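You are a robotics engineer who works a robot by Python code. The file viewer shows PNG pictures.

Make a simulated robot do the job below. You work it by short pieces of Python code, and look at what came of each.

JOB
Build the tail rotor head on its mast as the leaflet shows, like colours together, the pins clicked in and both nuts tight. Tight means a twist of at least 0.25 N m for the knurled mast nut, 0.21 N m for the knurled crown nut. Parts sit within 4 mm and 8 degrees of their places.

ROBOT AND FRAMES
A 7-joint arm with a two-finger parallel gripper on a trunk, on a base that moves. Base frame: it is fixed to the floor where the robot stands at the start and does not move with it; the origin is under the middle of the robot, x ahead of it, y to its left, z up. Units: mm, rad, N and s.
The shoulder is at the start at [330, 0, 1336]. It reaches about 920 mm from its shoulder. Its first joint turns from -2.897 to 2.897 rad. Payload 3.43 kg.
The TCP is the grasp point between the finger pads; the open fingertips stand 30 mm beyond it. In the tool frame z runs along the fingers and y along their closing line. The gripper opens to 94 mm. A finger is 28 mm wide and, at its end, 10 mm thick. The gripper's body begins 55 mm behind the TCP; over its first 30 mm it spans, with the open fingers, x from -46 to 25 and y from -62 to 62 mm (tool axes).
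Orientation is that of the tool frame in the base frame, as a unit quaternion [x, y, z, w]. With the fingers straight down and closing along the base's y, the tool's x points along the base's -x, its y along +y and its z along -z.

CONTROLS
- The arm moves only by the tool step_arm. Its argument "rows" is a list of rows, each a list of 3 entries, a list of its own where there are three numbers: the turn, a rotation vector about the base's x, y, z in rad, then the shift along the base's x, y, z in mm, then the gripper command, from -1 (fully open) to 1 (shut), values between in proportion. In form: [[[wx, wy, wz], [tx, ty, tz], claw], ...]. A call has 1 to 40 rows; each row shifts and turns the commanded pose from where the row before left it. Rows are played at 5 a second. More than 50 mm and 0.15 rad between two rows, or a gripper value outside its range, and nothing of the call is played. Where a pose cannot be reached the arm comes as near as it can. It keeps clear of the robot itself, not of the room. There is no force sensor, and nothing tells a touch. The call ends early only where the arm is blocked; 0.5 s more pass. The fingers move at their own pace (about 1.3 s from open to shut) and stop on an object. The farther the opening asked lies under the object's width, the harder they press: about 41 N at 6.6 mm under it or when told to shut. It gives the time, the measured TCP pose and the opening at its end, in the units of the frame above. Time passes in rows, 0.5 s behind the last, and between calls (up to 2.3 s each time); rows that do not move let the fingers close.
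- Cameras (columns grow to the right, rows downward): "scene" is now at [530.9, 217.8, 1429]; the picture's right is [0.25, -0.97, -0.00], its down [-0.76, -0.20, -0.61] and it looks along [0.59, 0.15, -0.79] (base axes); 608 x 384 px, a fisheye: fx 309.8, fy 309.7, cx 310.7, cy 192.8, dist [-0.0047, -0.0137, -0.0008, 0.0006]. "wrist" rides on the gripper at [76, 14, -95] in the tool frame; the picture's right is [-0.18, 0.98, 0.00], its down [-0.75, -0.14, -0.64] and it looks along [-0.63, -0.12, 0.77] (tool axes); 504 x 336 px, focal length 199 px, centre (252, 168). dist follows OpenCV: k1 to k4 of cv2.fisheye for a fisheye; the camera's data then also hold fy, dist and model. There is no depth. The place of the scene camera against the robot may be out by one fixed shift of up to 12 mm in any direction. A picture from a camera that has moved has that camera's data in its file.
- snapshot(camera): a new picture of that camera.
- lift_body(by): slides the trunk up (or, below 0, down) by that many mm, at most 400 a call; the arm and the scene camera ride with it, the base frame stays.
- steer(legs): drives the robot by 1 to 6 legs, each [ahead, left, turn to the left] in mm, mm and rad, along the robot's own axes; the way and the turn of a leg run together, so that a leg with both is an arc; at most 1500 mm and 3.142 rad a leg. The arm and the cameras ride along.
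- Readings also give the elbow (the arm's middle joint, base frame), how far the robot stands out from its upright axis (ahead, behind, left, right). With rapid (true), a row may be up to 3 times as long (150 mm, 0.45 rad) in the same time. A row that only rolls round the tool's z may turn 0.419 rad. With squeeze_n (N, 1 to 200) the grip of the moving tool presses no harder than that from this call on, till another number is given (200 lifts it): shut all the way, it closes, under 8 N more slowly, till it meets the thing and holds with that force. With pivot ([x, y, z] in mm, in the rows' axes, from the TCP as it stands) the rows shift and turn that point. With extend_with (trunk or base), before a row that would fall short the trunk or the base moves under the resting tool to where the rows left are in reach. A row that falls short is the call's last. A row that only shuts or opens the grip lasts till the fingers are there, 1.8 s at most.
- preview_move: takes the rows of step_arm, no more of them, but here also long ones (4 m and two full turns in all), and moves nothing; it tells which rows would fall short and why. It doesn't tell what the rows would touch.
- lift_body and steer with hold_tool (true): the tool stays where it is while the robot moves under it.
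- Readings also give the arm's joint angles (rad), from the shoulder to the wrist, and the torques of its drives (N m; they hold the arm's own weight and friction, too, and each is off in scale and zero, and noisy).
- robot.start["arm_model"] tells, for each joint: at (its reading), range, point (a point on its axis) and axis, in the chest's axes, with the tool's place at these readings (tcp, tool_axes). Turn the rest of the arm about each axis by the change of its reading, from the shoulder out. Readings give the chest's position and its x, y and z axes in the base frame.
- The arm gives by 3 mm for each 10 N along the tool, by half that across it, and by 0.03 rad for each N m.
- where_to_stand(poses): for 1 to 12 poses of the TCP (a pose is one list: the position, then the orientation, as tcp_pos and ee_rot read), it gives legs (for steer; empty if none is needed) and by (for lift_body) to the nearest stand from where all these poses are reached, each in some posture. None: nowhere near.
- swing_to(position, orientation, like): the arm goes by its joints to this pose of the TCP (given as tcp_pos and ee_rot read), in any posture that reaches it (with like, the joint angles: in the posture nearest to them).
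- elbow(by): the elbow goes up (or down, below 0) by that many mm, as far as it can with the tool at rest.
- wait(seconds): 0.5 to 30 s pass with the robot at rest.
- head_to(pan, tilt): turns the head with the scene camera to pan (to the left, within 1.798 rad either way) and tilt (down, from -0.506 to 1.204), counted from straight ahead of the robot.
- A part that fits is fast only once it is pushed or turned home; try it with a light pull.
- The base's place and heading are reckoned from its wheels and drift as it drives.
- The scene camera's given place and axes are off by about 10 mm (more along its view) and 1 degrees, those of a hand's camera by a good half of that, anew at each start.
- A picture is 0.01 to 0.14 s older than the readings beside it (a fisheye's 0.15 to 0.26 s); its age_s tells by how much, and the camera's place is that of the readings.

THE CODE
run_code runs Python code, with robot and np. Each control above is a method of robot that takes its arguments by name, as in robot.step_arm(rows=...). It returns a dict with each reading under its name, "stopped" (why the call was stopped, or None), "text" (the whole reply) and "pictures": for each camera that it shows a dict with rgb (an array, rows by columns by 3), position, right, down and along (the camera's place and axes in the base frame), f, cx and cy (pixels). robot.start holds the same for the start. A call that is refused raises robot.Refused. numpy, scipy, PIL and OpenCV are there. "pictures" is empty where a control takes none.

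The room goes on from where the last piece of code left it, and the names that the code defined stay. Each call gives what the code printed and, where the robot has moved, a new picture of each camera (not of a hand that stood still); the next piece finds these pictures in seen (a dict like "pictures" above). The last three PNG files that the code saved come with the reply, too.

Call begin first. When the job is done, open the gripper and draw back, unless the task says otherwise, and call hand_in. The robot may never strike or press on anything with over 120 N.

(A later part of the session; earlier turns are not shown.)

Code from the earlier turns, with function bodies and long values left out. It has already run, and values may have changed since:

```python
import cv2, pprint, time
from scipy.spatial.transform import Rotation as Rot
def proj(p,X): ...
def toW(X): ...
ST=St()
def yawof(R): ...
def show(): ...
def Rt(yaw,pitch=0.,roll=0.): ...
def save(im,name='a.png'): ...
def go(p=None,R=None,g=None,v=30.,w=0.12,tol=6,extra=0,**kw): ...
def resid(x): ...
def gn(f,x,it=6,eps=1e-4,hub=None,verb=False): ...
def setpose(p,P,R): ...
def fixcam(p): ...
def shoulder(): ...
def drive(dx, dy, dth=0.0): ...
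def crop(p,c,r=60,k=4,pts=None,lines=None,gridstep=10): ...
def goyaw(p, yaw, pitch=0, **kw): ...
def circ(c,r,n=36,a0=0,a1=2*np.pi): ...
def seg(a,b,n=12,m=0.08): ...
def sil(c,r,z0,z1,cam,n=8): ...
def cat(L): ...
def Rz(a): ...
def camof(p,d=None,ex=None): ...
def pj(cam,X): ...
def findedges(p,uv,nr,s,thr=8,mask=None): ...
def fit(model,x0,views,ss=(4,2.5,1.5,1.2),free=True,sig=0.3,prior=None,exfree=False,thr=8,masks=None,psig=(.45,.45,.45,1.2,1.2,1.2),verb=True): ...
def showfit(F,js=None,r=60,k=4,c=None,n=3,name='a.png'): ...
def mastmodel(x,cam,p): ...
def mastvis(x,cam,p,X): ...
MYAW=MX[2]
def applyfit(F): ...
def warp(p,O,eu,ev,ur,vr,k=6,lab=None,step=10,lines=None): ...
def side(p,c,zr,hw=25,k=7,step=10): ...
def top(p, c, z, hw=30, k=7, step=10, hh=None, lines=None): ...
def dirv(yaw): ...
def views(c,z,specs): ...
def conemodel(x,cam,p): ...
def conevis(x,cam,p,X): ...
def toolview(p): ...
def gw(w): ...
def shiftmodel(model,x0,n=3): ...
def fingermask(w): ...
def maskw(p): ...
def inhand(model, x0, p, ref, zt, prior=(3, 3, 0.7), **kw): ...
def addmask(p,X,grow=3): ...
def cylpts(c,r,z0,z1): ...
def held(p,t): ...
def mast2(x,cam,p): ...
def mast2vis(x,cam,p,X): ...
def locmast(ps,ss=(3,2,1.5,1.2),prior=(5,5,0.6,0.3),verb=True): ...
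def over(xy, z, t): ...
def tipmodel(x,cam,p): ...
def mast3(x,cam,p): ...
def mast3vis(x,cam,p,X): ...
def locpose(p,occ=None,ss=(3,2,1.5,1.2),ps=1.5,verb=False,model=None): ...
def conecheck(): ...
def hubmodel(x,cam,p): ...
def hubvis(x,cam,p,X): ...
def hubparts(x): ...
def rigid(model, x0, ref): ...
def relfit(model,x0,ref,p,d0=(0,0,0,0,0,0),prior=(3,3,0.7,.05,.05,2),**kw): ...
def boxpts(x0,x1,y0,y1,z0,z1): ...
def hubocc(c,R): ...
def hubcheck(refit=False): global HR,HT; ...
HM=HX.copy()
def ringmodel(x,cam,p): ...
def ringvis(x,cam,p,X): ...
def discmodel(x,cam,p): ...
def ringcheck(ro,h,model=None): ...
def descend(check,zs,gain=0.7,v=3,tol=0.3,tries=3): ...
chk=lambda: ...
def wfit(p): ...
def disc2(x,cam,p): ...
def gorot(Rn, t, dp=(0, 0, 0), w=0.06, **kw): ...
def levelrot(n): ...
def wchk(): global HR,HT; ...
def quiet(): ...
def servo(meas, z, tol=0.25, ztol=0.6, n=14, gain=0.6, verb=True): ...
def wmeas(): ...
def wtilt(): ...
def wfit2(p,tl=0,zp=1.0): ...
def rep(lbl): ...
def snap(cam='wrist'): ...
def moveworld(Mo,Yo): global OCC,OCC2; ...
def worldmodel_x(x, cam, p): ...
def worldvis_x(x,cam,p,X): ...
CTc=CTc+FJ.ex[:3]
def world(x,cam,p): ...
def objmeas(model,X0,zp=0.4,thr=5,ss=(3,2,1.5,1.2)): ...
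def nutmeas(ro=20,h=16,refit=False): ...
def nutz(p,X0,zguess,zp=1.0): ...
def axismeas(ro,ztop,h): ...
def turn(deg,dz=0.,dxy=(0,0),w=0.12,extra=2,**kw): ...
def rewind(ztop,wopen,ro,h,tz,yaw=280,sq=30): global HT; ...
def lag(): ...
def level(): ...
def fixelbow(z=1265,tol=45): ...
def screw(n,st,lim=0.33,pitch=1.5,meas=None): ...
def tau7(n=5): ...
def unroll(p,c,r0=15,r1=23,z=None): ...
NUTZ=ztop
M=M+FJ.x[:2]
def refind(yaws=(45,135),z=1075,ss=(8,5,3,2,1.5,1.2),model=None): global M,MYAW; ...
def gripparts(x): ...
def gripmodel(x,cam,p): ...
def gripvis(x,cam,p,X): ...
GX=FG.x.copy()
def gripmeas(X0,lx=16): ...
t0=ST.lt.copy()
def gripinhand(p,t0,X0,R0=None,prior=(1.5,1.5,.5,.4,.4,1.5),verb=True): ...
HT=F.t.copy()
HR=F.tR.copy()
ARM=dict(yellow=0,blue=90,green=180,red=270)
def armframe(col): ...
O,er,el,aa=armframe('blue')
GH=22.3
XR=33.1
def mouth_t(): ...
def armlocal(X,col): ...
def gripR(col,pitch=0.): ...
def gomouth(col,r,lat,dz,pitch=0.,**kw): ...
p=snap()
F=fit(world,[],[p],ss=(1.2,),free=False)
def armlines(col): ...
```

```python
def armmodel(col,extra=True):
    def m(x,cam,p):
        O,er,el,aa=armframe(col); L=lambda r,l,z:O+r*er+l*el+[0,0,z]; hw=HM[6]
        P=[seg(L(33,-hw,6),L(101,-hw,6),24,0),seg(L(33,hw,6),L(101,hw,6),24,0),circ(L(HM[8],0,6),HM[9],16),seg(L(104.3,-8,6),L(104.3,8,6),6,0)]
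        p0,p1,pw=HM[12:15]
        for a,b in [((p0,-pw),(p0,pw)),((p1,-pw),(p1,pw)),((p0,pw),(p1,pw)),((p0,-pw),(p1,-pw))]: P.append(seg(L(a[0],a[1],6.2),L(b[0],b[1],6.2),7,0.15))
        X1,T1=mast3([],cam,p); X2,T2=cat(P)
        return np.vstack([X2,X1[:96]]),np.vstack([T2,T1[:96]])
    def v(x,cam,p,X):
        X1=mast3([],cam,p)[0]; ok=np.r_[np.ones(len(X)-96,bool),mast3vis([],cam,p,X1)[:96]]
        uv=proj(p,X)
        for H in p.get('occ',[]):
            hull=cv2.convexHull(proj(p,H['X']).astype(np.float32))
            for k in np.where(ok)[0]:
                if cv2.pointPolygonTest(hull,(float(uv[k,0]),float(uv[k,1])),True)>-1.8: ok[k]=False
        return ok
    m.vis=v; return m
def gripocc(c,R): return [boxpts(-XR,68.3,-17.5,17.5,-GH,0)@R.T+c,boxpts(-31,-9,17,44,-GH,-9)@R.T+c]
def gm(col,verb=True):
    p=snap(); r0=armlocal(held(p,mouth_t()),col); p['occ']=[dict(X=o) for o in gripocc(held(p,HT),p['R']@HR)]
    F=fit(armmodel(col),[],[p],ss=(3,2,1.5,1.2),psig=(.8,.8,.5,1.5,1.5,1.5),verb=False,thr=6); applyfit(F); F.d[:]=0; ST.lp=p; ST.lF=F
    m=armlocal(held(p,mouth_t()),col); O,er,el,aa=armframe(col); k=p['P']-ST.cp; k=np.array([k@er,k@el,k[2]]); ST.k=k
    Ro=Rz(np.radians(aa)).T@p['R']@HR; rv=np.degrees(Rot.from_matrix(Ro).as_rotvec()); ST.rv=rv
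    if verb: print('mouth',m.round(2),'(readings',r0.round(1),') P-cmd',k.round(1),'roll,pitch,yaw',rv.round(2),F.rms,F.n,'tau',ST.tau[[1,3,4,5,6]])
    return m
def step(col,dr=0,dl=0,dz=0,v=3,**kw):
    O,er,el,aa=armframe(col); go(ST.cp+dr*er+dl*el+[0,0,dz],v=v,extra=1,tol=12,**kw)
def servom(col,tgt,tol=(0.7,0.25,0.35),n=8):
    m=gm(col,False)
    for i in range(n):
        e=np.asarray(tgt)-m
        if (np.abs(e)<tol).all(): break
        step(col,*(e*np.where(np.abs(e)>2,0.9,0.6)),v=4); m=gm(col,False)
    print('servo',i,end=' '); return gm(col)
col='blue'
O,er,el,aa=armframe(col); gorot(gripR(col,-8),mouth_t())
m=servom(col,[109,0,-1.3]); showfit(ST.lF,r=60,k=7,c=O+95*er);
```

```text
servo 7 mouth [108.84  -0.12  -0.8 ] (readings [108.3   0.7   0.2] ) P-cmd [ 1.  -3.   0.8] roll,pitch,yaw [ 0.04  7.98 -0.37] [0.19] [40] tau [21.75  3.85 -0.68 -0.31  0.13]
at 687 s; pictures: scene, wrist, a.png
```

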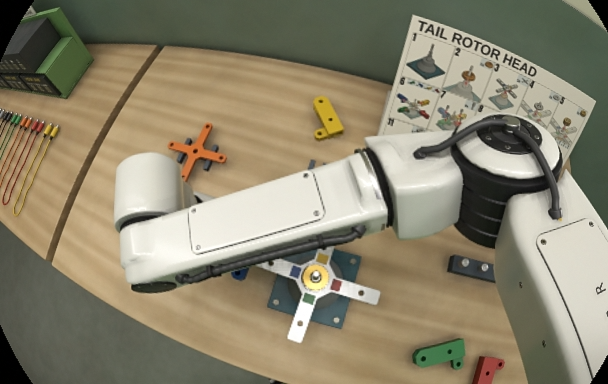

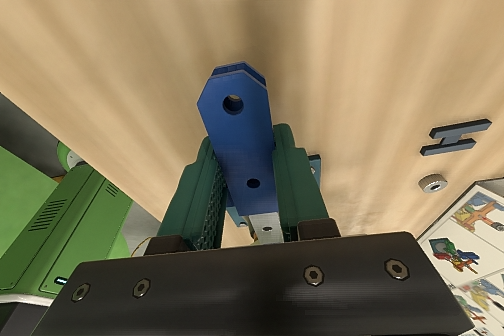

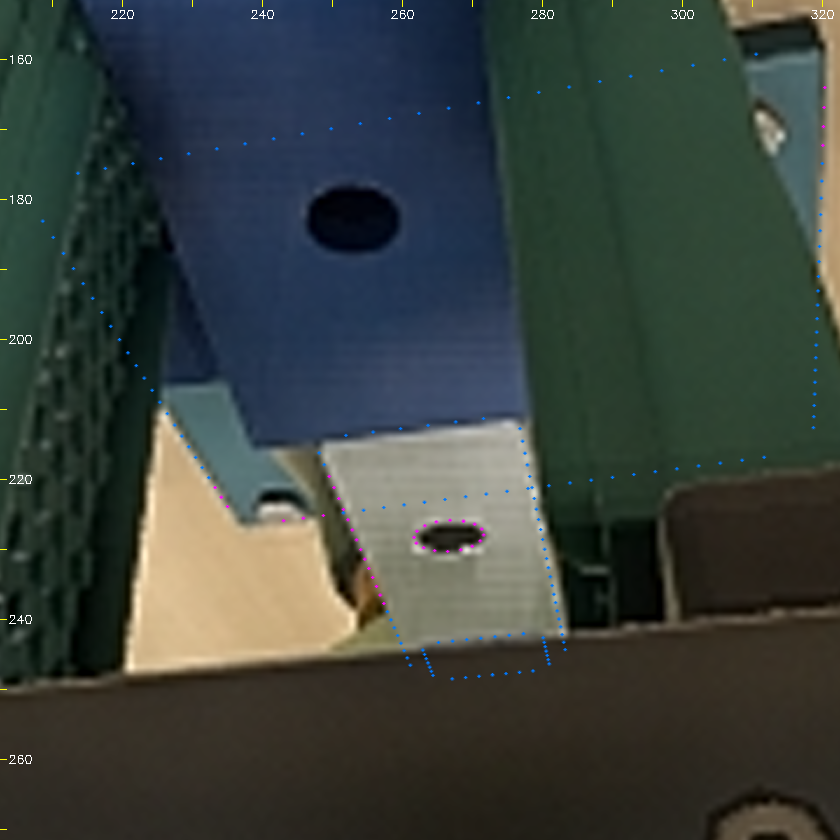

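```python
step(col,0,0.1,-1.0); m=gm(col); k0=ST.k.copy()
for i in range(7):
    step(col,-1.3,-0.4*m[1] if i<3 else 0,0); m=gm(col)
    if ST.k[0]-k0[0]>1.3 or m[0]<101: break
print('rise')
for i in range(6):
    if m[0]<102.5: break
    r_=m[0]; step(col,-0.2,0,0.7); m=gm(col)
    if m[0]<r_-0.9: break
```

```text
mouth [108.06   0.81  -2.51] (readings [108.4   1.3  -2.9] ) P-cmd [ 0.2 -2.2  0. ] roll,pitch,yaw [ 0.03  8.03 -0.39] [0.12] [41] tau [20.25  3.33 -0.86 -0.18  0.13]
mouth [107.25   0.04  -2.01] (readings [106.4   1.   -1.3] ) P-cmd [ 0.7 -2.5  0.6] roll,pitch,yaw [ 0.02  7.97 -0.34] [0.12] [40] tau [21.56  3.56 -0.77 -0.16  0.04]
mouth [105.63   0.2   -1.85] (readings [104.6   1.3  -0.9] ) P-cmd [ 0.3 -2.4  0.8] roll,pitch,yaw [ 0.06  7.94 -0.31] [0.14] [39] tau [20.1   3.48 -0.83 -0.23  0.16]
mouth [104.73  -0.1   -1.55] (readings [104.    1.4  -0.8] ) P-cmd [ 0.7 -2.6  1. ] roll,pitch,yaw [ 0.04  7.97 -0.34] [0.14] [39] tau [21.56  3.8  -0.83 -0.31  0.06]
mouth [103.4   -0.23  -1.73] (readings [102.9   0.2  -1. ] ) P-cmd [ 0.7 -2.6  0.8] roll,pitch,yaw [-0.01  8.   -0.25] [0.15] [38] tau [20.6   3.33 -0.31 -0.51  0.11]
mouth [103.03   0.15  -0.7 ] (readings [102.4   0.9  -0.2] ) P-cmd [ 1.6 -2.3  1.9] roll,pitch,yaw [ 0.03  7.96 -0.29] [0.1] [41] tau [20.52  3.19 -0.25 -0.77  0.1 ]
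rise
mouth [102.64   0.05  -0.41] (readings [102.3   0.9  -0.2] ) P-cmd [ 1.5 -2.4  1.4] roll,pitch,yaw [ 0.05  7.99 -0.31] [0.15] [41] tau [20.27  3.04 -0.31 -0.71  0.18]
mouth [99.74  0.   -0.11] (readings [99.1  0.8  0.4] ) P-cmd [-1.2 -2.6  1. ] roll,pitch,yaw [-0.02  8.09 -0.45] [0.17] [39] tau [20.27  3.11 -0.71 -0.11  0.04]
at 691 s; pictures: scene, wrist
```

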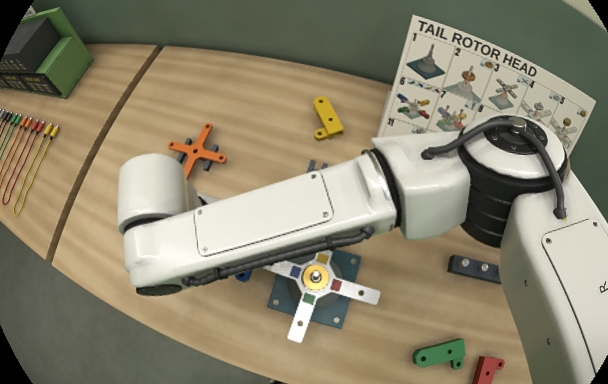

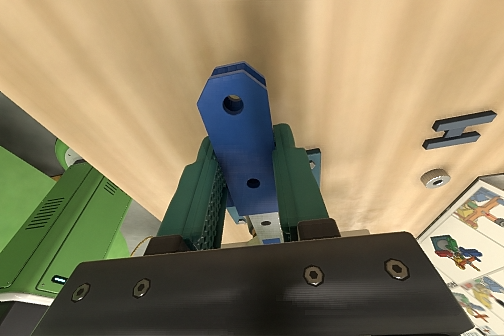

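```python
gorot(gripR(col,0),mouth_t(),dp=-2*er+[0,0,-0.3],w=0.04); m=gm(col)
def slide(col,k0,rend=46):
    m=gm(col,False)
    while m[0]>rend+0.8:
        step(col,-min(8,m[0]-rend),-0.3*m[1],0,v=3); m=gm(col)
        if ST.k[0]-k0[0]>2.5: print('resistance'); break
    return m
m=slide(col,k0); showfit(ST.lF,r=60,k=7,c=O+45*er);
```

```text
mouth [99.55  0.16 -0.43] (readings [99.1  1.  -0.2] ) P-cmd [ 0.7 -2.2  0.8] roll,pitch,yaw [-0.02  0.2  -0.25] [0.17] [37] tau [19.5   3.9  -0.7   0.06  0.16]
mouth [91.8   0.15 -0.49] (readings [90.7  1.1  0. ] ) P-cmd [ 0.9 -2.3  0.7] roll,pitch,yaw [ 0.02  0.32 -0.31] [0.17] [37] tau [19.62  3.48 -0.68 -0.06  0.11]
mouth [84.   -0.25 -0.09] (readings [82.8  0.8  0.4] ) P-cmd [ 1.1 -2.6  1.1] roll,pitch,yaw [ 0.05  0.27 -0.25] [0.13] [29] tau [18.69  3.16 -0.87 -0.08  0.14]
mouth [75.76  0.28 -0.19] (readings [75.   1.2  0.5] ) P-cmd [ 0.9 -2.1  1.1] roll,pitch,yaw [ 0.04  0.22 -0.25] [0.14] [33] tau [18.2   3.88 -0.54 -0.23  0.09]
mouth [67.67  0.09 -0.28] (readings [67.1  1.   0.1] ) P-cmd [ 0.8 -2.2  1. ] roll,pitch,yaw [ 0.    0.19 -0.24] [0.13] [40] tau [18.58  3.58 -0.72 -0.13  0.13]
mouth [59.22 -0.11 -0.08] (readings [57.8  0.6  0.6] ) P-cmd [ 0.3 -2.4  1.2] roll,pitch,yaw [ 0.01  0.2  -0.3 ] [0.13] [40] tau [18.15  3.37 -0.64 -0.12  0.12]
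mouth [51.9  -0.01  0.02] (readings [50.8  0.3 -0.5] ) P-cmd [ 1.  -2.3  1.3] roll,pitch,yaw [ 0.02  0.15 -0.24] [0.2] [42] tau [17.19  4.4  -0.73 -0.19  0.15]
mouth [45.68 -0.18  0.28] (readings [44.6  0.8  0.5] ) P-cmd [ 0.7 -2.5  1.6] roll,pitch,yaw [ 0.    0.14 -0.3 ] [0.12] [31] tau [18.29  3.91 -0.55 -0.22  0.17]
at 698 s; pictures: scene, wrist, a.png
```

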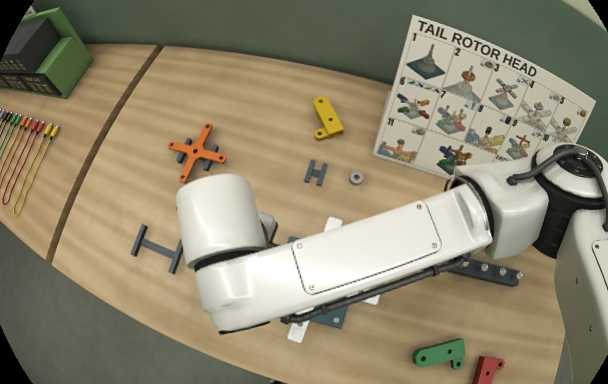

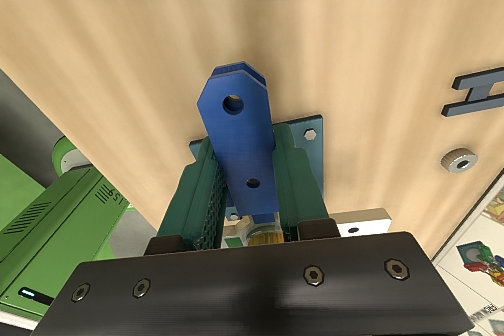

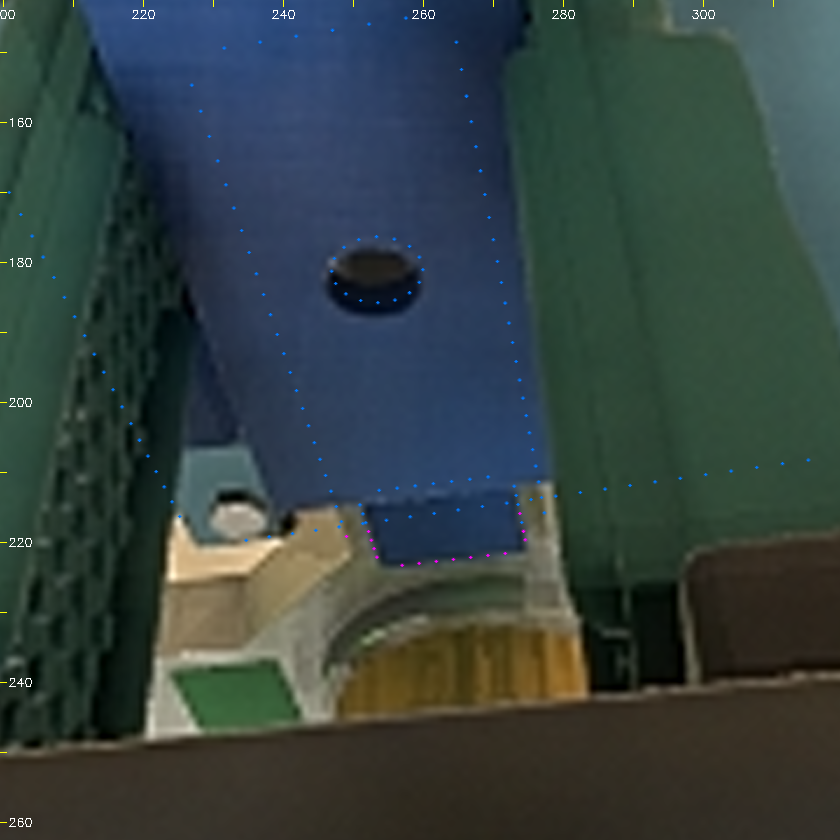

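```python
for i in range(6):
    step(col,-1.3,0,0); m=gm(col)
    if ST.k[0]-k0[0]>2.0 or m[0]<41: break
```

```text
mouth [43.43  0.28 -0.1 ] (readings [42.5  0.4  0.3] ) P-cmd [-0.3 -2.1  1.3] roll,pitch,yaw [ 0.03  0.08 -0.3 ] [0.1] [29] tau [17.62  3.19 -0.5  -0.2   0.13]
mouth [42.92  0.3   0.21] (readings [41.6  0.9  1.2] ) P-cmd [ 0.5 -2.   1.6] roll,pitch,yaw [ 0.05  0.09 -0.28] [0.1] [27] tau [17.56  4.95 -0.57 -0.03  0.13]
mouth [42.74  0.48  1.02] (readings [41.9  0.9  1.7] ) P-cmd [ 1.6 -1.9  2.4] roll,pitch,yaw [ 0.07  0.09 -0.28] [0.11] [27] tau [17.63  3.54 -0.68 -0.3   0.06]
mouth [41.92  0.26  0.18] (readings [41.7  0.2  0.7] ) P-cmd [ 2.  -2.   1.8] roll,pitch,yaw [ 0.02 -0.19 -0.18] [0.1] [27] tau [18.19  4.21 -0.01 -1.02  0.15]
mouth [41.84  0.1  -0.03] (readings [41.7  0.2  0.6] ) P-cmd [ 3.1 -2.2  1.7] roll,pitch,yaw [ 0.08 -0.33 -0.16] [0.13] [29] tau [17.68  4.01  0.21 -1.51  0.17]
at 700 s; pictures: scene, wrist
```

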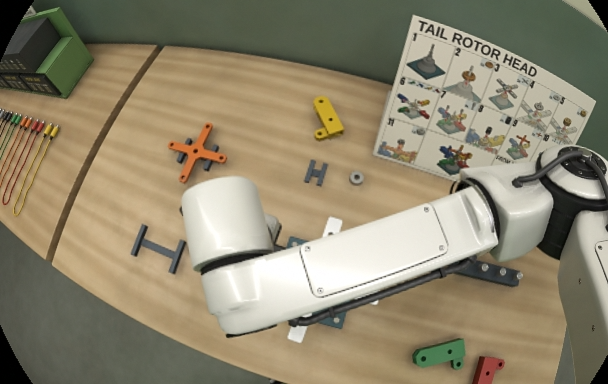

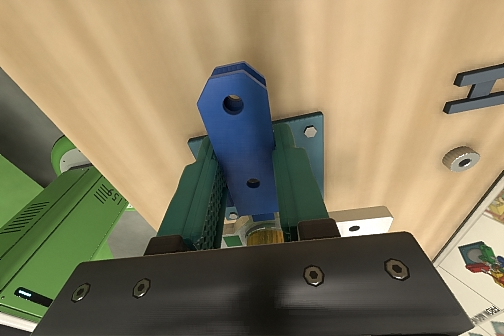

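```python
def release_grip(col):
    step(col,max(0,ST.k[0]-k0[0]-0.8),0,0); go(g=gw(56),extra=3,tol=12); go(ST.cp+[0,0,60],v=12,tol=12); level()
def lookdown(X,yaw,h=135,pitch=-15):
    R=Rt(np.radians(yaw),np.radians(pitch)); goyaw(np.asarray(X)+[0,0,h]-R@CTc,yaw,pitch=pitch,extra=2); return snap()
release_grip(col); go(ST.cp+[0,0,40],g=-1)
hole=O+75.4*er+[0,0,11.2]
p=lookdown(hole,aa+180,h=205); show()
def onarm(col):
    O,er,el,aa=armframe(col); X=GX.copy(); X[:3]=O+75.4*er+[0,0,GH/2]; X[3]=aa; return X
GOCC={}; GOCC[col]=gripocc(onarm(col)[:3],Rz(np.radians(aa)))
OCC2=[cylpts(M,22,945,NUTZ)]+GOCC[col]; OCC=hubocc(HM[:3],Rz(np.radians(HM[3])))+GOCC[col]
F0=locpose(p,model=world,verb=True); X=onarm(col); F=relfit(gripmodel,X,X[:3],p,prior=(3,3,.3,.3,.3,2),thr=6); print(armlocal(F.c,col))
save(np.hstack([top(p,hole,hole[2],70,5),top(p,hole,hole[2],14,25,5)]))
```

```text
p [ 166.4  653.8 1055.9] yaw -91.1 z-axis [ 0.007  0.256 -0.967] w 93.7 q [ 0.6   0.82 -1.96  2.56  0.74 -1.76 -2.77] t 707.2
x [] sd [] rms [0.17] n [171]
x [ 0.18 -0.32 -0.03  0.05 -0.05  0.15] sd [0.08 0.1  0.25 0.28 0.29 0.14] rms [0.24] n [85]
in tool [ 20.639  14.075 113.896] world [182.583 701.978 950.825] [ 0.048 -0.047  0.146]
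[75.082 -0.19  11.117]
at 707 s; pictures: scene, wrist, a.png
```

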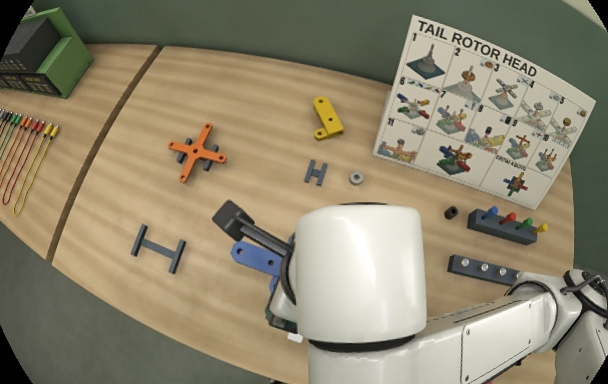

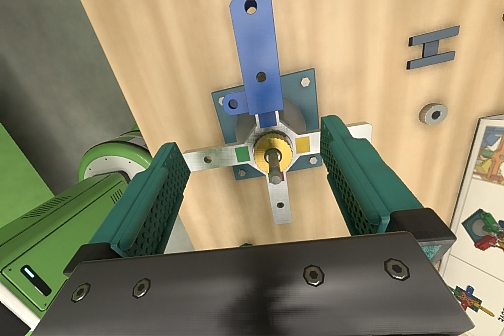

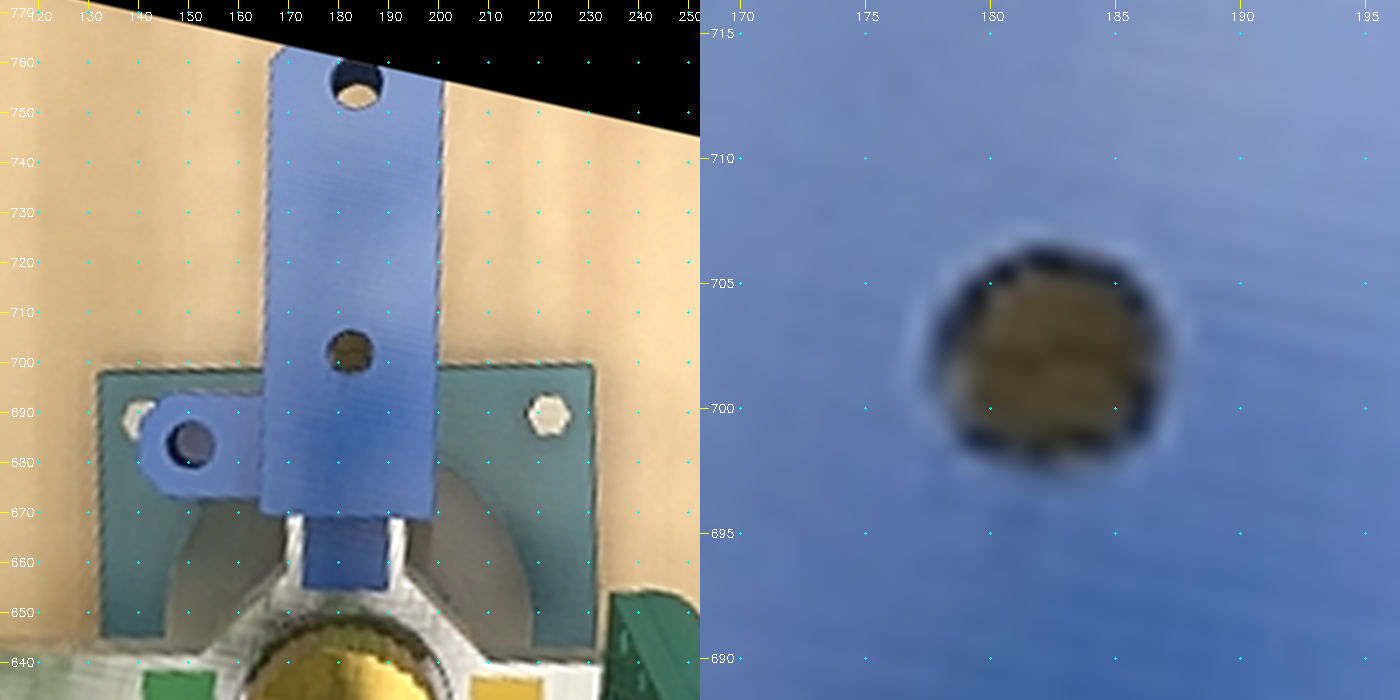

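```python
goyaw([260,700,1080],180); fixelbow(); goyaw([330,650,1080],90)
drive(0,100); level(); fixelbow()
def refind(spots,ss=(8,5,3,2,1.5,1.2),model=None):
    global M,MYAW
    ps=[]; Mo,Yo=M.copy(),MYAW; model=model or world
    for off,y in spots:
        goyaw(np.r_[M,0]+off,y,extra=2); ps.append(snap())
    c=np.r_[M,0]
    def m(x,cam,p):
        R=Rz(np.radians(x[2])); t=np.array([x[0],x[1],0]); X,T=model([],R.T@(cam-c-t)+c,p)
        return (X-c)@R.T+c+t,T@R.T
    m.vis=lambda x,cam,p,X: model.vis([],cam-[x[0],x[1],0],p,X-[x[0],x[1],0])
    F=fit(m,[0,0,0],ps,ss=ss,prior=[10,10,1]); M=M+F.x[:2]; MYAW+=F.x[2]; moveworld(Mo,Yo); print('M',M,MYAW); return F
F=refind([((90,0,1060),170),((80,50,1060),210)])
y0=np.array([505,725.])
goyaw(np.r_[y0,1000]-[30,0,0],90); p=snap(); show(); save(top(p,y0,881,80,5,20))
```

```text
base [-369.837  496.371    0.   ] 0.002 shoulder [ -40.37   496.598 1396.8  ]
x [-1.13 -1.4  -0.1 ] sd [0.35 0.34 0.08] rms [0.13, 0.15] n [172, 210]
M [179.858 625.856] 0.690327459134843
p [ 475.9  725.  1000.9] yaw 90.1 z-axis [-0.004 -0.005 -1.   ] w 93.7 q [ 0.29  1.15 -1.64  1.56  1.15 -1.51 -0.27] t 725.3
at 725 s; pictures: scene, wrist, a.png
```

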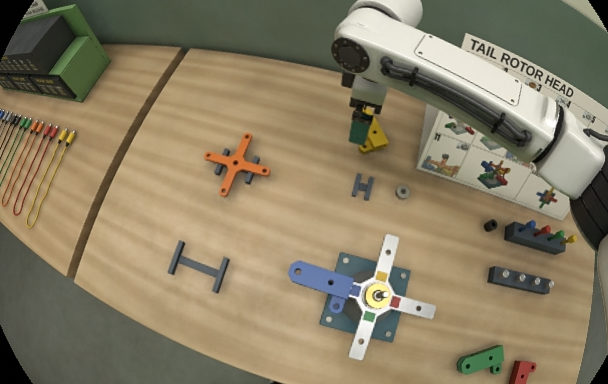

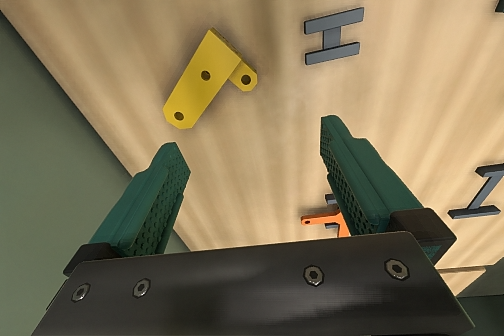

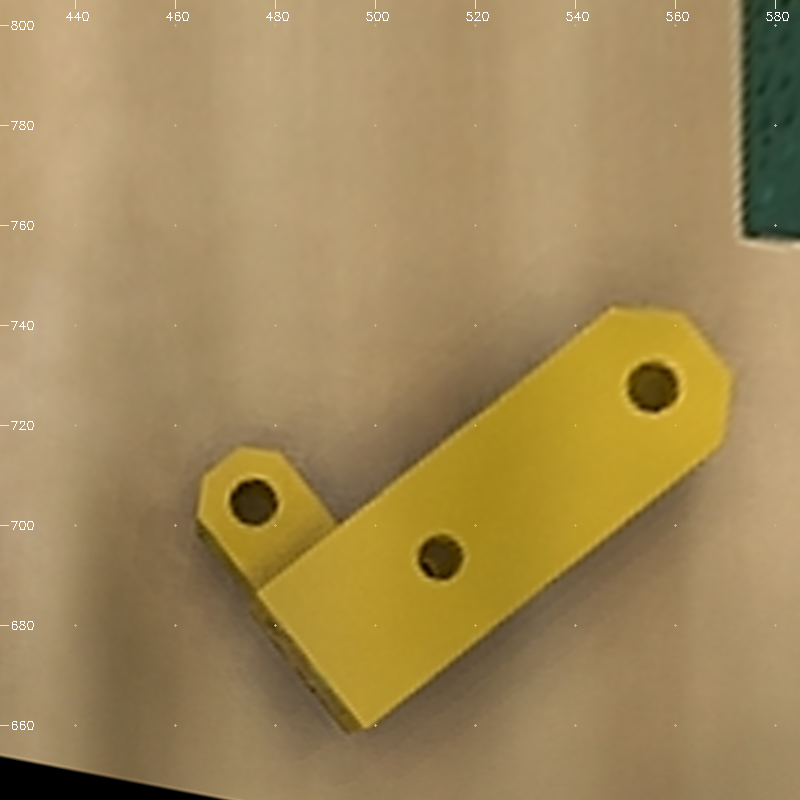

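```python
def pickgrip(x,y,a,yaw):
    global HT,HR
    X=GX.copy(); X[:2]=[x,y]; X[3]=a; c=X[:3]+16*dirv(a)
    goyaw(np.r_[c[:2],960],yaw,g=gw(56),extra=2); show(); print('elbow',toW(ST.r['elbow']))
    p=snap(); F=relfit(gripmodel,X,X[:3],p,ss=(6,4,2,1.2),prior=(5,5,.7,.05,.05,3),thr=6); X[:3]=F.c; X[3]+=F.x[5]
    if F.n[0]<50 or F.rms[0]>0.4: raise RuntimeError('bad fit')
    goyaw(None,yaw+F.x[5])
    d,z=servo(gripmeas(X),40,tol=0.8,ztol=2,n=3)
    if np.linalg.norm(d)>2: raise RuntimeError('off')
    d,z=servo(gripmeas(X),10.3,tol=0.5,ztol=0.6,n=6); print(ST.dyaw,ST.lt,ST.lF.rms,ST.lF.n); t0=ST.lt.copy()
    go(g=1.0,squeeze_n=45,extra=2); show()
    go(ST.cp+[0,0,30],v=8,extra=1); p=snap(); F=gripinhand(p,t0,X); HT=F.t.copy(); HR=F.tR.copy(); return F
F=pickgrip(513,693.5,38.6,218.6)
```

```text
p [527.3 702.9 960.6] yaw -141.1 z-axis [-0.    -0.006 -1.   ] w 55.6 q [ 0.21  1.28 -1.84  1.3   1.35 -1.25 -2.65] t 729.6
elbow [ 310.192  459.273 1280.5  ]
x [-1.1   0.08 -0.28  0.    0.    0.05] sd [0.16 0.09 0.3  0.05 0.05 0.12] rms [0.14] n [74]
in tool [-17.152  -3.022  79.441] world [511.902 693.581 880.9  ] [0.002 0.001 0.055]
servo 2 need [-0.48  0.63] z 41.38 P-cmd [ 1.9 -1.3  0.8]
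servo 3 need [0.1  0.21] z 10.57 P-cmd [ 0.5 -1.9  1.1]
-0.05528435675410037 [-15.761  -0.143  10.621] [0.19] [85]
p [522.5 703.9 892.1] yaw -141.4 z-axis [-0.003  0.    -1.   ] w 34.7 q [ 0.14  1.17 -1.87  1.12  1.32 -1.15 -2.72] t 736.9
grip in tool [-16.393  -0.77   10.179] turn [-0.108  0.031  0.131] sd [0.181 0.114 0.226 0.305 0.286 0.137] [0.21] [47]
at 738 s; pictures: scene, wrist
```

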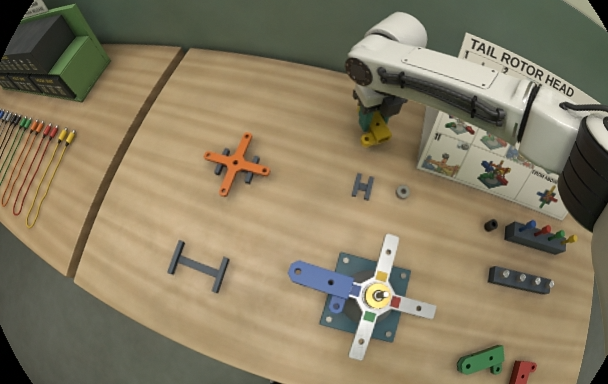

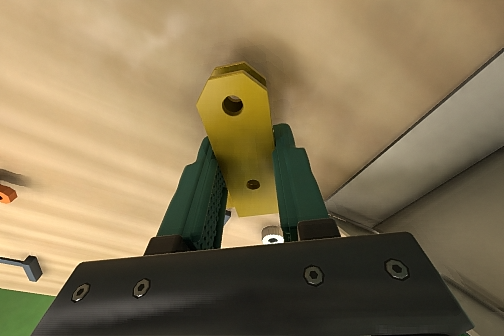

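```python
def approach(col,yaw):
    global O,er,el,aa
    O,er,el,aa=armframe(col)
    goyaw(np.r_[(O+180*er)[:2],max(ST.cp[2],990)],yaw); fixelbow()
    gomouth(col,128,0,25,-8,v=15); gomouth(col,116,0,-1.5,-8,v=8,extra=2); gm(col)
    m=servom(col,[109,0,-1.8],tol=(1.0,0.3,0.5),n=6); showfit(ST.lF,r=60,k=7,c=O+95*er); return m
go(ST.cp+[0,0,60],v=15)
col='yellow'; m=approach(col,HM[3]+180)
```

```text
mouth [117.15  -2.28  -0.15] (readings [117.4  -1.5  -0.2] ) P-cmd [ 1.1 -2.3  1.4] roll,pitch,yaw [-0.2   7.9  -0.14] [0.29] [40] tau [19.85  2.96 -0.65 -0.05  0.16]
servo 5 mouth [108.88   0.31  -1.93] (readings [109.    0.9  -1.8] ) P-cmd [ 0.6 -2.2  0.8] roll,pitch,yaw [-0.19  7.89 -0.17] [0.15] [40] tau [19.27  3.19 -0.75 -0.09  0.16]
at 747 s; pictures: scene, wrist, a.png
```

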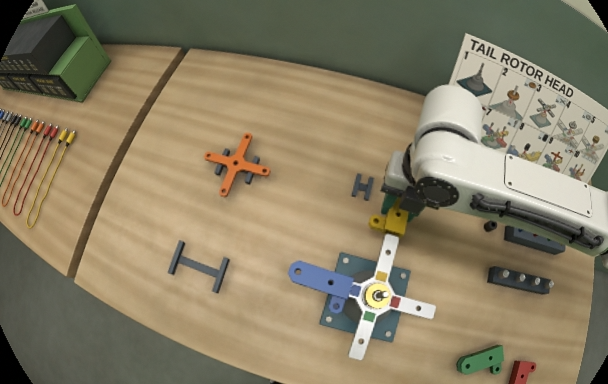

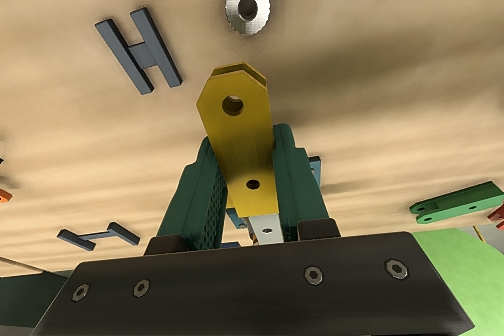

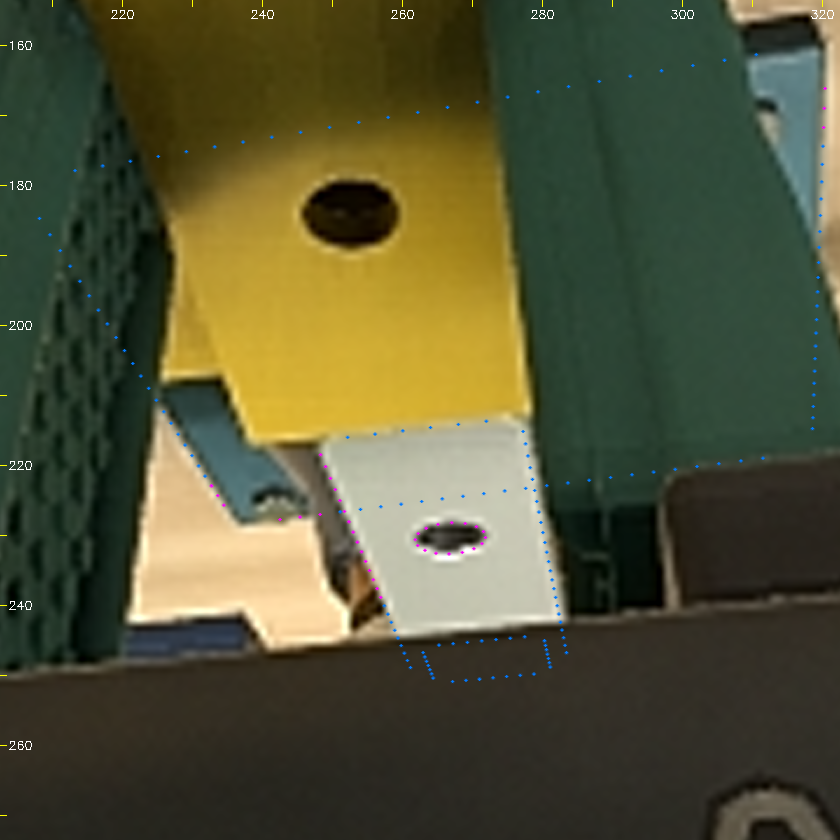

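```python
def hook(col):
    global k0
    m=gm(col,False); k0=ST.k.copy()
    for i in range(8):
        step(col,-1.3,-0.4*m[1] if i<3 else 0,0); m=gm(col)
        if (ST.k[0]-k0[0]>1.3 and m[0]<105.5) or m[0]<101: break
    print('rise')
    for i in range(6):
        if m[0]<101.5: break
        step(col,-0.2,0,0.7); m=gm(col)
    return m
def home(col):
    O,er,el,aa=armframe(col)
    gorot(gripR(col,0),mouth_t(),dp=-2*er+[0,0,-0.3],w=0.04); m=gm(col); m=slide(col,k0)
    if m[0]>48: raise RuntimeError('stuck')
    for i in range(7):
        step(col,-1.3,0,0); m=gm(col)
        if ST.k[0]-k0[0]>2.0 or m[0]<41: break
    return m
m=hook(col)
if m[0]<101.5: m=home(col)
```

```text
mouth [108.44   0.1   -1.37] (readings [108.3   1.1  -1. ] ) P-cmd [ 1.5 -2.3  1.4] roll,pitch,yaw [-0.23  7.87 -0.17] [0.17] [38] tau [19.91  3.33 -0.68  0.05  0.05]
mouth [106.95  -0.38  -1.84] (readings [106.7  -0.7  -1.6] ) P-cmd [ 1.3 -2.8  0.9] roll,pitch,yaw [-0.2   7.89 -0.15] [0.12] [37] tau [20.29  3.44 -0.67 -0.21  0.11]
mouth [105.68   0.3   -1.79] (readings [105.8   1.3  -1.5] ) P-cmd [ 1.3 -2.2  1. ] roll,pitch,yaw [-0.21  7.87 -0.13] [0.15] [40] tau [19.19  3.13 -0.71 -0.12  0.21]
mouth [104.75   0.13  -1.93] (readings [104.8   0.1  -1.7] ) P-cmd [ 1.7 -2.4  0.9] roll,pitch,yaw [-0.19  7.86 -0.18] [0.19] [38] tau [19.59  3.43 -0.64 -0.15  0.23]
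mouth [104.37  -0.04  -1.5 ] (readings [104.3   0.4  -1.2] ) P-cmd [ 2.6 -2.6  1.3] roll,pitch,yaw [-0.22  7.87 -0.16] [0.2] [37] tau [19.06  4.41 -0.28 -0.07  0.21]
rise
mouth [103.16   0.33  -1.16] (readings [102.9   0.6  -0.6] ) P-cmd [ 1.6 -2.2  0.9] roll,pitch,yaw [-0.2   7.95 -0.14] [0.17] [38] tau [19.32  3.65 -0.46 -0.26  0.12]
mouth [102.53  -0.06  -0.2 ] (readings [102.2  -0.2   0.1] ) P-cmd [ 1.2 -2.6  1.1] roll,pitch,yaw [-0.23  7.98 -0.13] [0.19] [38] tau [19.08  4.05 -0.44 -0.07  0.1 ]
mouth [102.46  -0.16  -0.07] (readings [102.3  -0.1   0.1] ) P-cmd [ 1.3 -2.7  0.6] roll,pitch,yaw [-0.2   7.91 -0.18] [0.18] [38] tau [19.83  3.39 -0.77 -0.13  0.19]
mouth [102.14  -0.24   0.42] (readings [102.6  -0.6  -0.2] ) P-cmd [ 1.1 -2.8  0.6] roll,pitch,yaw [-0.15  7.68 -0.16] [0.09] [39] tau [19.62  4.02 -0.63 -0.19  0.16]
mouth [102.36  -0.37   0.64] (readings [102.5   0.3   0.7] ) P-cmd [ 1.5 -2.9  0.2] roll,pitch,yaw [-0.13  7.59 -0.1 ] [0.14] [39] tau [19.88  4.69 -0.78  0.1   0.19]
mouth [102.38   0.07   0.62] (readings [102.5   0.5   0.8] ) P-cmd [ 1.7 -2.4 -0.5] roll,pitch,yaw [-0.12  7.54 -0.07] [0.12] [38] tau [19.5   4.53 -0.61  0.09  0.15]
at 753 s; pictures: scene, wrist
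```

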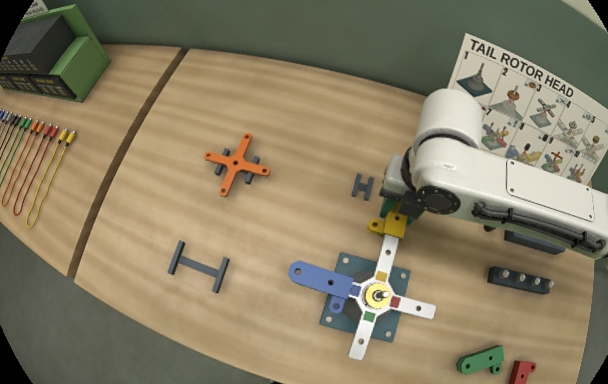

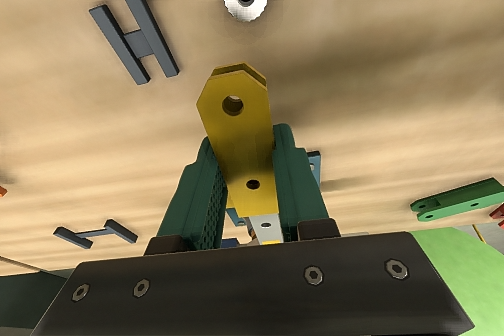

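```python
k0=np.array([1.3,-2.4,1.1])
step(col,-1.5,0,-1.3); m=gm(col); step(col,-1.5,0,0); m=gm(col)
if m[0]<101.2: m=home(col)
```

```text
mouth [99.89  0.51  0.19] (readings [100.1   1.3   0.4] ) P-cmd [ 0.8 -2.   0.1] roll,pitch,yaw [-0.15  7.79 -0.09] [0.11] [41] tau [20.09  2.87 -0.7   0.04  0.2 ]
mouth [99.72  0.5   0.37] (readings [100.3   1.    0.4] ) P-cmd [ 2.1 -2.   0.4] roll,pitch,yaw [-0.18  7.75 -0.1 ] [0.16] [41] tau [19.56  4.31 -0.53  0.24  0.18]
mouth [96.82  0.41  0.57] (readings [96.8  0.7  1. ] ) P-cmd [ 1.2 -1.9  0.8] roll,pitch,yaw [-0.04 -0.18  0.18] [0.16] [36] tau [18.94  3.49 -1.3  -0.03  0.12]
mouth [89.71 -0.37  0.32] (readings [89.5 -0.1  0.2] ) P-cmd [ 2.1 -2.5  0.5] roll,pitch,yaw [-0.1  -0.1   0.18] [0.15] [36] tau [18.3   3.91 -0.9  -0.1   0.16]
mouth [80.93 -0.08 -0.1 ] (readings [81.3  0.4 -0.2] ) P-cmd [ 1.3 -2.4  0.1] roll,pitch,yaw [-0.05 -0.15  0.14] [0.08] [31] tau [17.48  5.01 -0.91 -0.16  0.2 ]
mouth [72.83  0.11  0.26] (readings [73.2  0.5 -0. ] ) P-cmd [ 1.3 -2.2  0.4] roll,pitch,yaw [-0.15 -0.04  0.11] [0.07] [35] tau [17.94  4.3  -0.77 -0.07  0.12]
mouth [64.35  0.27  0.  ] (readings [64.8  0.7  0.1] ) P-cmd [ 0.8 -2.   0.1] roll,pitch,yaw [-0.14 -0.07  0.15] [0.09] [47] tau [18.18  5.31 -0.89  0.05  0.14]
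mouth [57.01  0.49  0.65] (readings [56.5  0.9  1.1] ) P-cmd [ 1.5 -1.8  0.7] roll,pitch,yaw [-0.08  0.    0.07] [0.07] [44] tau [18.17  6.25 -1.01 -0.07  0.19]
mouth [48.92  0.09  0.54] (readings [49.2 -0.   0.6] ) P-cmd [ 1.4 -1.9  0.6] roll,pitch,yaw [-0.05 -0.01  0.2 ] [0.04] [39] tau [16.77  5.55 -0.94 -0.02  0.14]
mouth [47.9   0.5  -0.68] (readings [46.2  0.1 -0.2] ) P-cmd [ 3.3 -1.5 -0.6] roll,pitch,yaw [-0.12 -0.03  0.1 ] [0.28] [35] tau [17.56  5.52 -0.89 -0.17  0.1 ]
mouth [46.61 -0.16 -0.42] (readings [44.7 -0.2  0.2] ) P-cmd [ 3.9 -2.1 -0.3] roll,pitch,yaw [-0.1  -0.05  0.09] [0.16] [30] tau [16.93  6.12 -1.15 -0.1   0.08]
resistance
mouth [42.64  0.11  0.61] (readings [42.7  0.6  0.8] ) P-cmd [ 1.2 -1.8  0.7] roll,pitch,yaw [-0.15 -0.04  0.12] [0.04] [29] tau [17.42  5.54 -0.82 -0.15  0.15]
mouth [42.14 -0.04  0.6 ] (readings [42.5  0.5  0.7] ) P-cmd [ 2.  -1.9  0.8] roll,pitch,yaw [-0.1  -0.11  0.12] [0.05] [29] tau [16.79  5.62 -0.58 -0.17  0.12]
mouth [44.66 -0.04 -0.24] (readings [42.7 -0.3  0.3] ) P-cmd [ 5.7 -1.9  0.1] roll,pitch,yaw [-0.14 -0.28  0.15] [0.13] [30] tau [15.33  6.05  0.06  0.03  0.15]
at 763 s; pictures: scene, wrist
```

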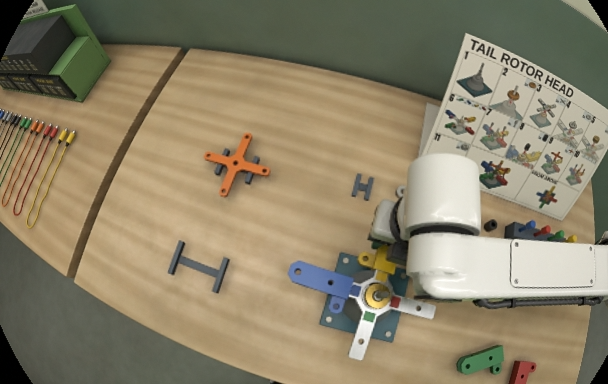

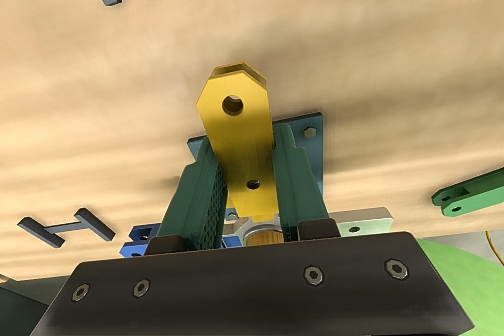

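```python
step(col,1.4,0,0); go(g=gw(56),extra=3,tol=12); go(ST.cp+[0,0,30]+10*er,v=12,tol=12); go(ST.cp+[0,0,30]+30*er,v=12); level()
def updocc():
    global OCC,OCC2
    G_=[]
    for c_ in GOCC: GOCC[c_]=gripocc(onarm(c_)[:3],Rz(np.radians(armframe(c_)[3]))); G_+=GOCC[c_]
    OCC2=[cylpts(M,22,945,NUTZ)]+G_; OCC=hubocc(HM[:3],Rz(np.radians(HM[3])))+G_
GOCC[col]=[]; updocc()
def checkgrip(col,p):
    F0=locpose(p,model=world,verb=True); X=onarm(col); F=relfit(gripmodel,X,X[:3],p,prior=(3,3,.3,.3,.3,2),thr=6); print(col,armlocal(F.c,col)); return F
go(ST.cp+[0,0,15],g=-1,extra=1); goyaw(ST.cp-15*er,150,extra=2); p=snap(); F=checkgrip(col,p); showfit(F,r=100,k=4); show()
```

```text
x [] sd [] rms [0.15] n [91]
x [-0.42  0.18 -0.13 -0.04 -0.17  0.19] sd [0.15 0.12 0.25 0.26 0.24 0.17] rms [0.16] n [73]
in tool [-34.641  19.07   86.993] world [254.538 623.878 950.733] [-0.035 -0.169  0.19 ]
yellow [74.977  0.172 11.025]
p [ 296.2  623.2 1037.4] yaw 150.0 z-axis [-0.004  0.001 -1.   ] w 93.6 q [ 0.77  1.2  -1.93  2.37  1.06 -1.6  -0.96] t 770.3
at 770 s; pictures: scene, wrist, a.png
```

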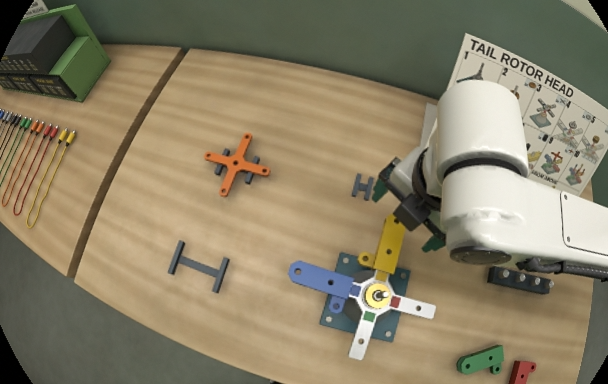

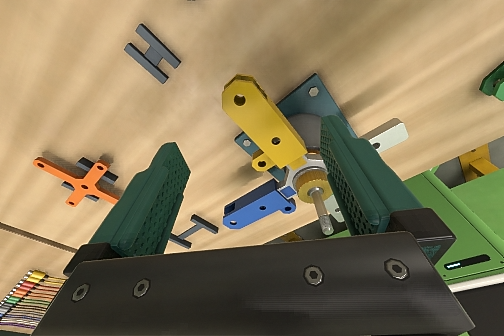

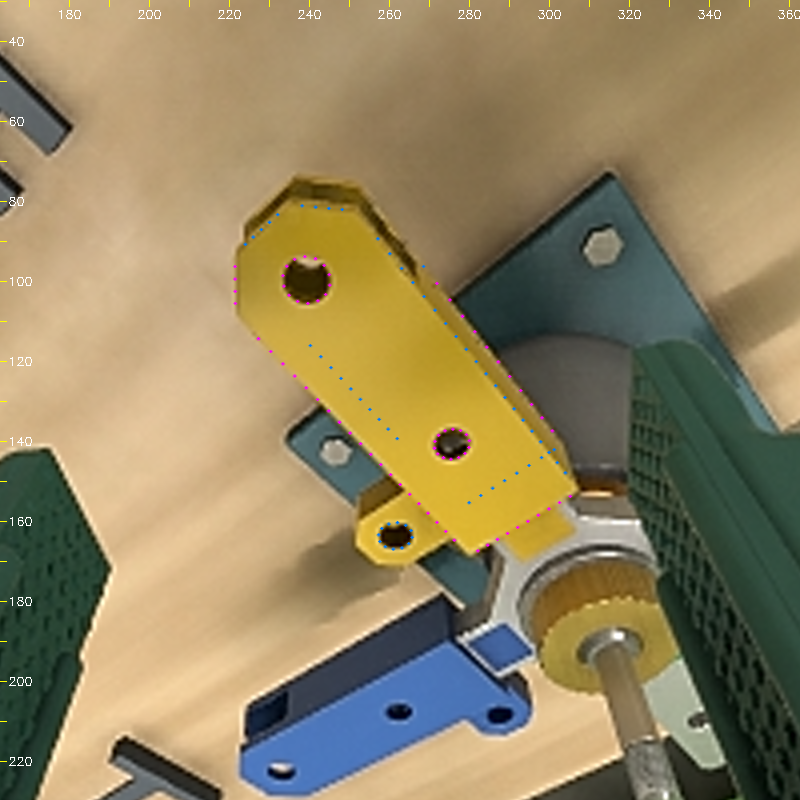

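```python
goyaw([320,560,1075],90); fixelbow()
drive(0,290); level()
F=refind([((110,0,1070),150),((70,-70,1070),120),((20,-110,1070),80)],ss=(10,6,4,3,2,1.5,1.2))
goyaw([120,330,1010],0); fixelbow(); goyaw([90,300,1000],0,extra=2); p=snap(); show(); print(toW(ST.r['elbow']))
save(top(p,[90,310],881,90,4,20,hh=130))
```

```text
base [-365.737  779.511    0.   ] -0.004 shoulder [ -39.073  783.398 1395.8  ]
x [ 1.61 -4.45  0.  ] sd [0.29 0.29 0.07] rms [0.18, 0.13, 0.15] n [126, 140, 167]
M [181.466 621.409] 0.6911973846054013
p [ 89.7 300.8 998.8] yaw -0.2 z-axis [-0.004  0.005 -1.   ] w 93.6 q [ 2.15  1.24 -1.83  1.84  1.19 -1.42 -0.23] t 785.0
[-199.804  474.801 1264.3  ]
at 785 s; pictures: scene, wrist, a.png
```

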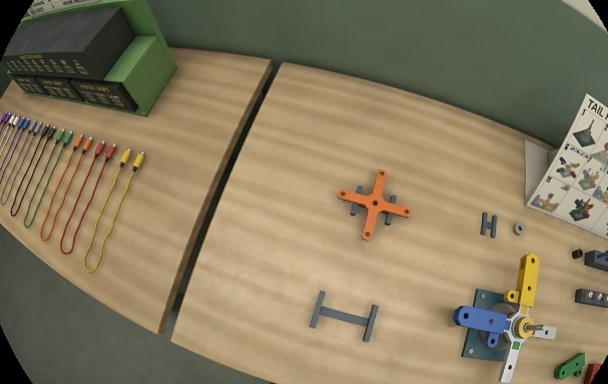

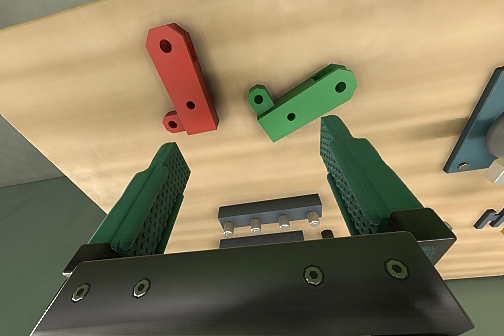

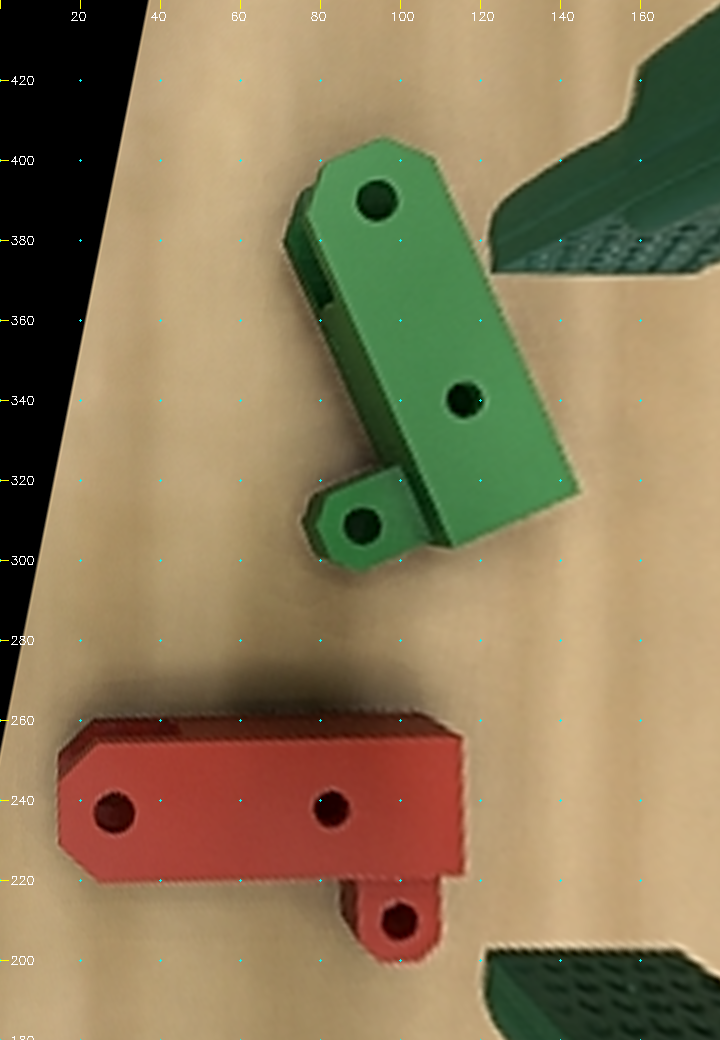

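```python
F=pickgrip(83,238,181,1)
go(ST.cp+[0,0,70],v=15)
col='red'; m=approach(col,HM[3]+90); show()
```

```text
p [ 66.7 237.  959.6] yaw 0.8 z-axis [-0.002 -0.001 -1.   ] w 55.7 q [ 2.08  1.21 -1.81  1.54  1.2  -1.33 -0.46] t 786.1
elbow [-170.63   465.849 1255.9  ]
x [-0.15  0.31  0.2  -0.    0.    0.03] sd [0.14 0.07 0.27 0.05 0.05 0.12] rms [0.19] n [94]
in tool [-16.354   1.145  78.041] world [ 82.846 238.311 881.381] [-0.001  0.003  0.032]
servo 2 need [-0.2   0.16] z 41.05 P-cmd [ 0.6 -1.9 -1.3]
servo 4 need [-0.34 -0.13] z 10.39 P-cmd [ 1.8 -1.1 -0.5]
0.3495790071351621 [-15.676   0.024  10.364] [0.3] [85]
p [ 68.7 238.  891.9] yaw 0.8 z-axis [-0.003 -0.004 -1.   ] w 34.5 q [ 2.02  1.12 -1.87  1.37  1.15 -1.22 -0.52] t 793.5
grip in tool [-15.776  -0.777  10.154] turn [-0.272 -0.137 -0.017] sd [0.169 0.123 0.237 0.366 0.236 0.151] [0.26] [45]
mouth [118.74  -0.07  -2.33] (readings [118.1   0.3  -1.6] ) P-cmd [ 2.7 -0.1 -0.7] roll,pitch,yaw [0.24 7.85 0.04] [0.11] [37] tau [19.88  3.12 -0.74 -0.08  0.13]
servo 4 mouth [109.46  -0.17  -1.92] (readings [108.8   0.3  -1.5] ) P-cmd [ 3.  -0.2 -1.4] roll,pitch,yaw [0.19 7.89 0.05] [0.13] [39] tau [20.32  3.13 -0.79  0.01  0.1 ]
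p [176.5 460.9 952.8] yaw 88.7 z-axis [ 0.013  0.136 -0.991] w 34.5 q [ 1.98  1.28 -2.09  2.08  1.18 -1.25 -1.33] t 803.7
at 804 s; pictures: scene, wrist, a.png
```

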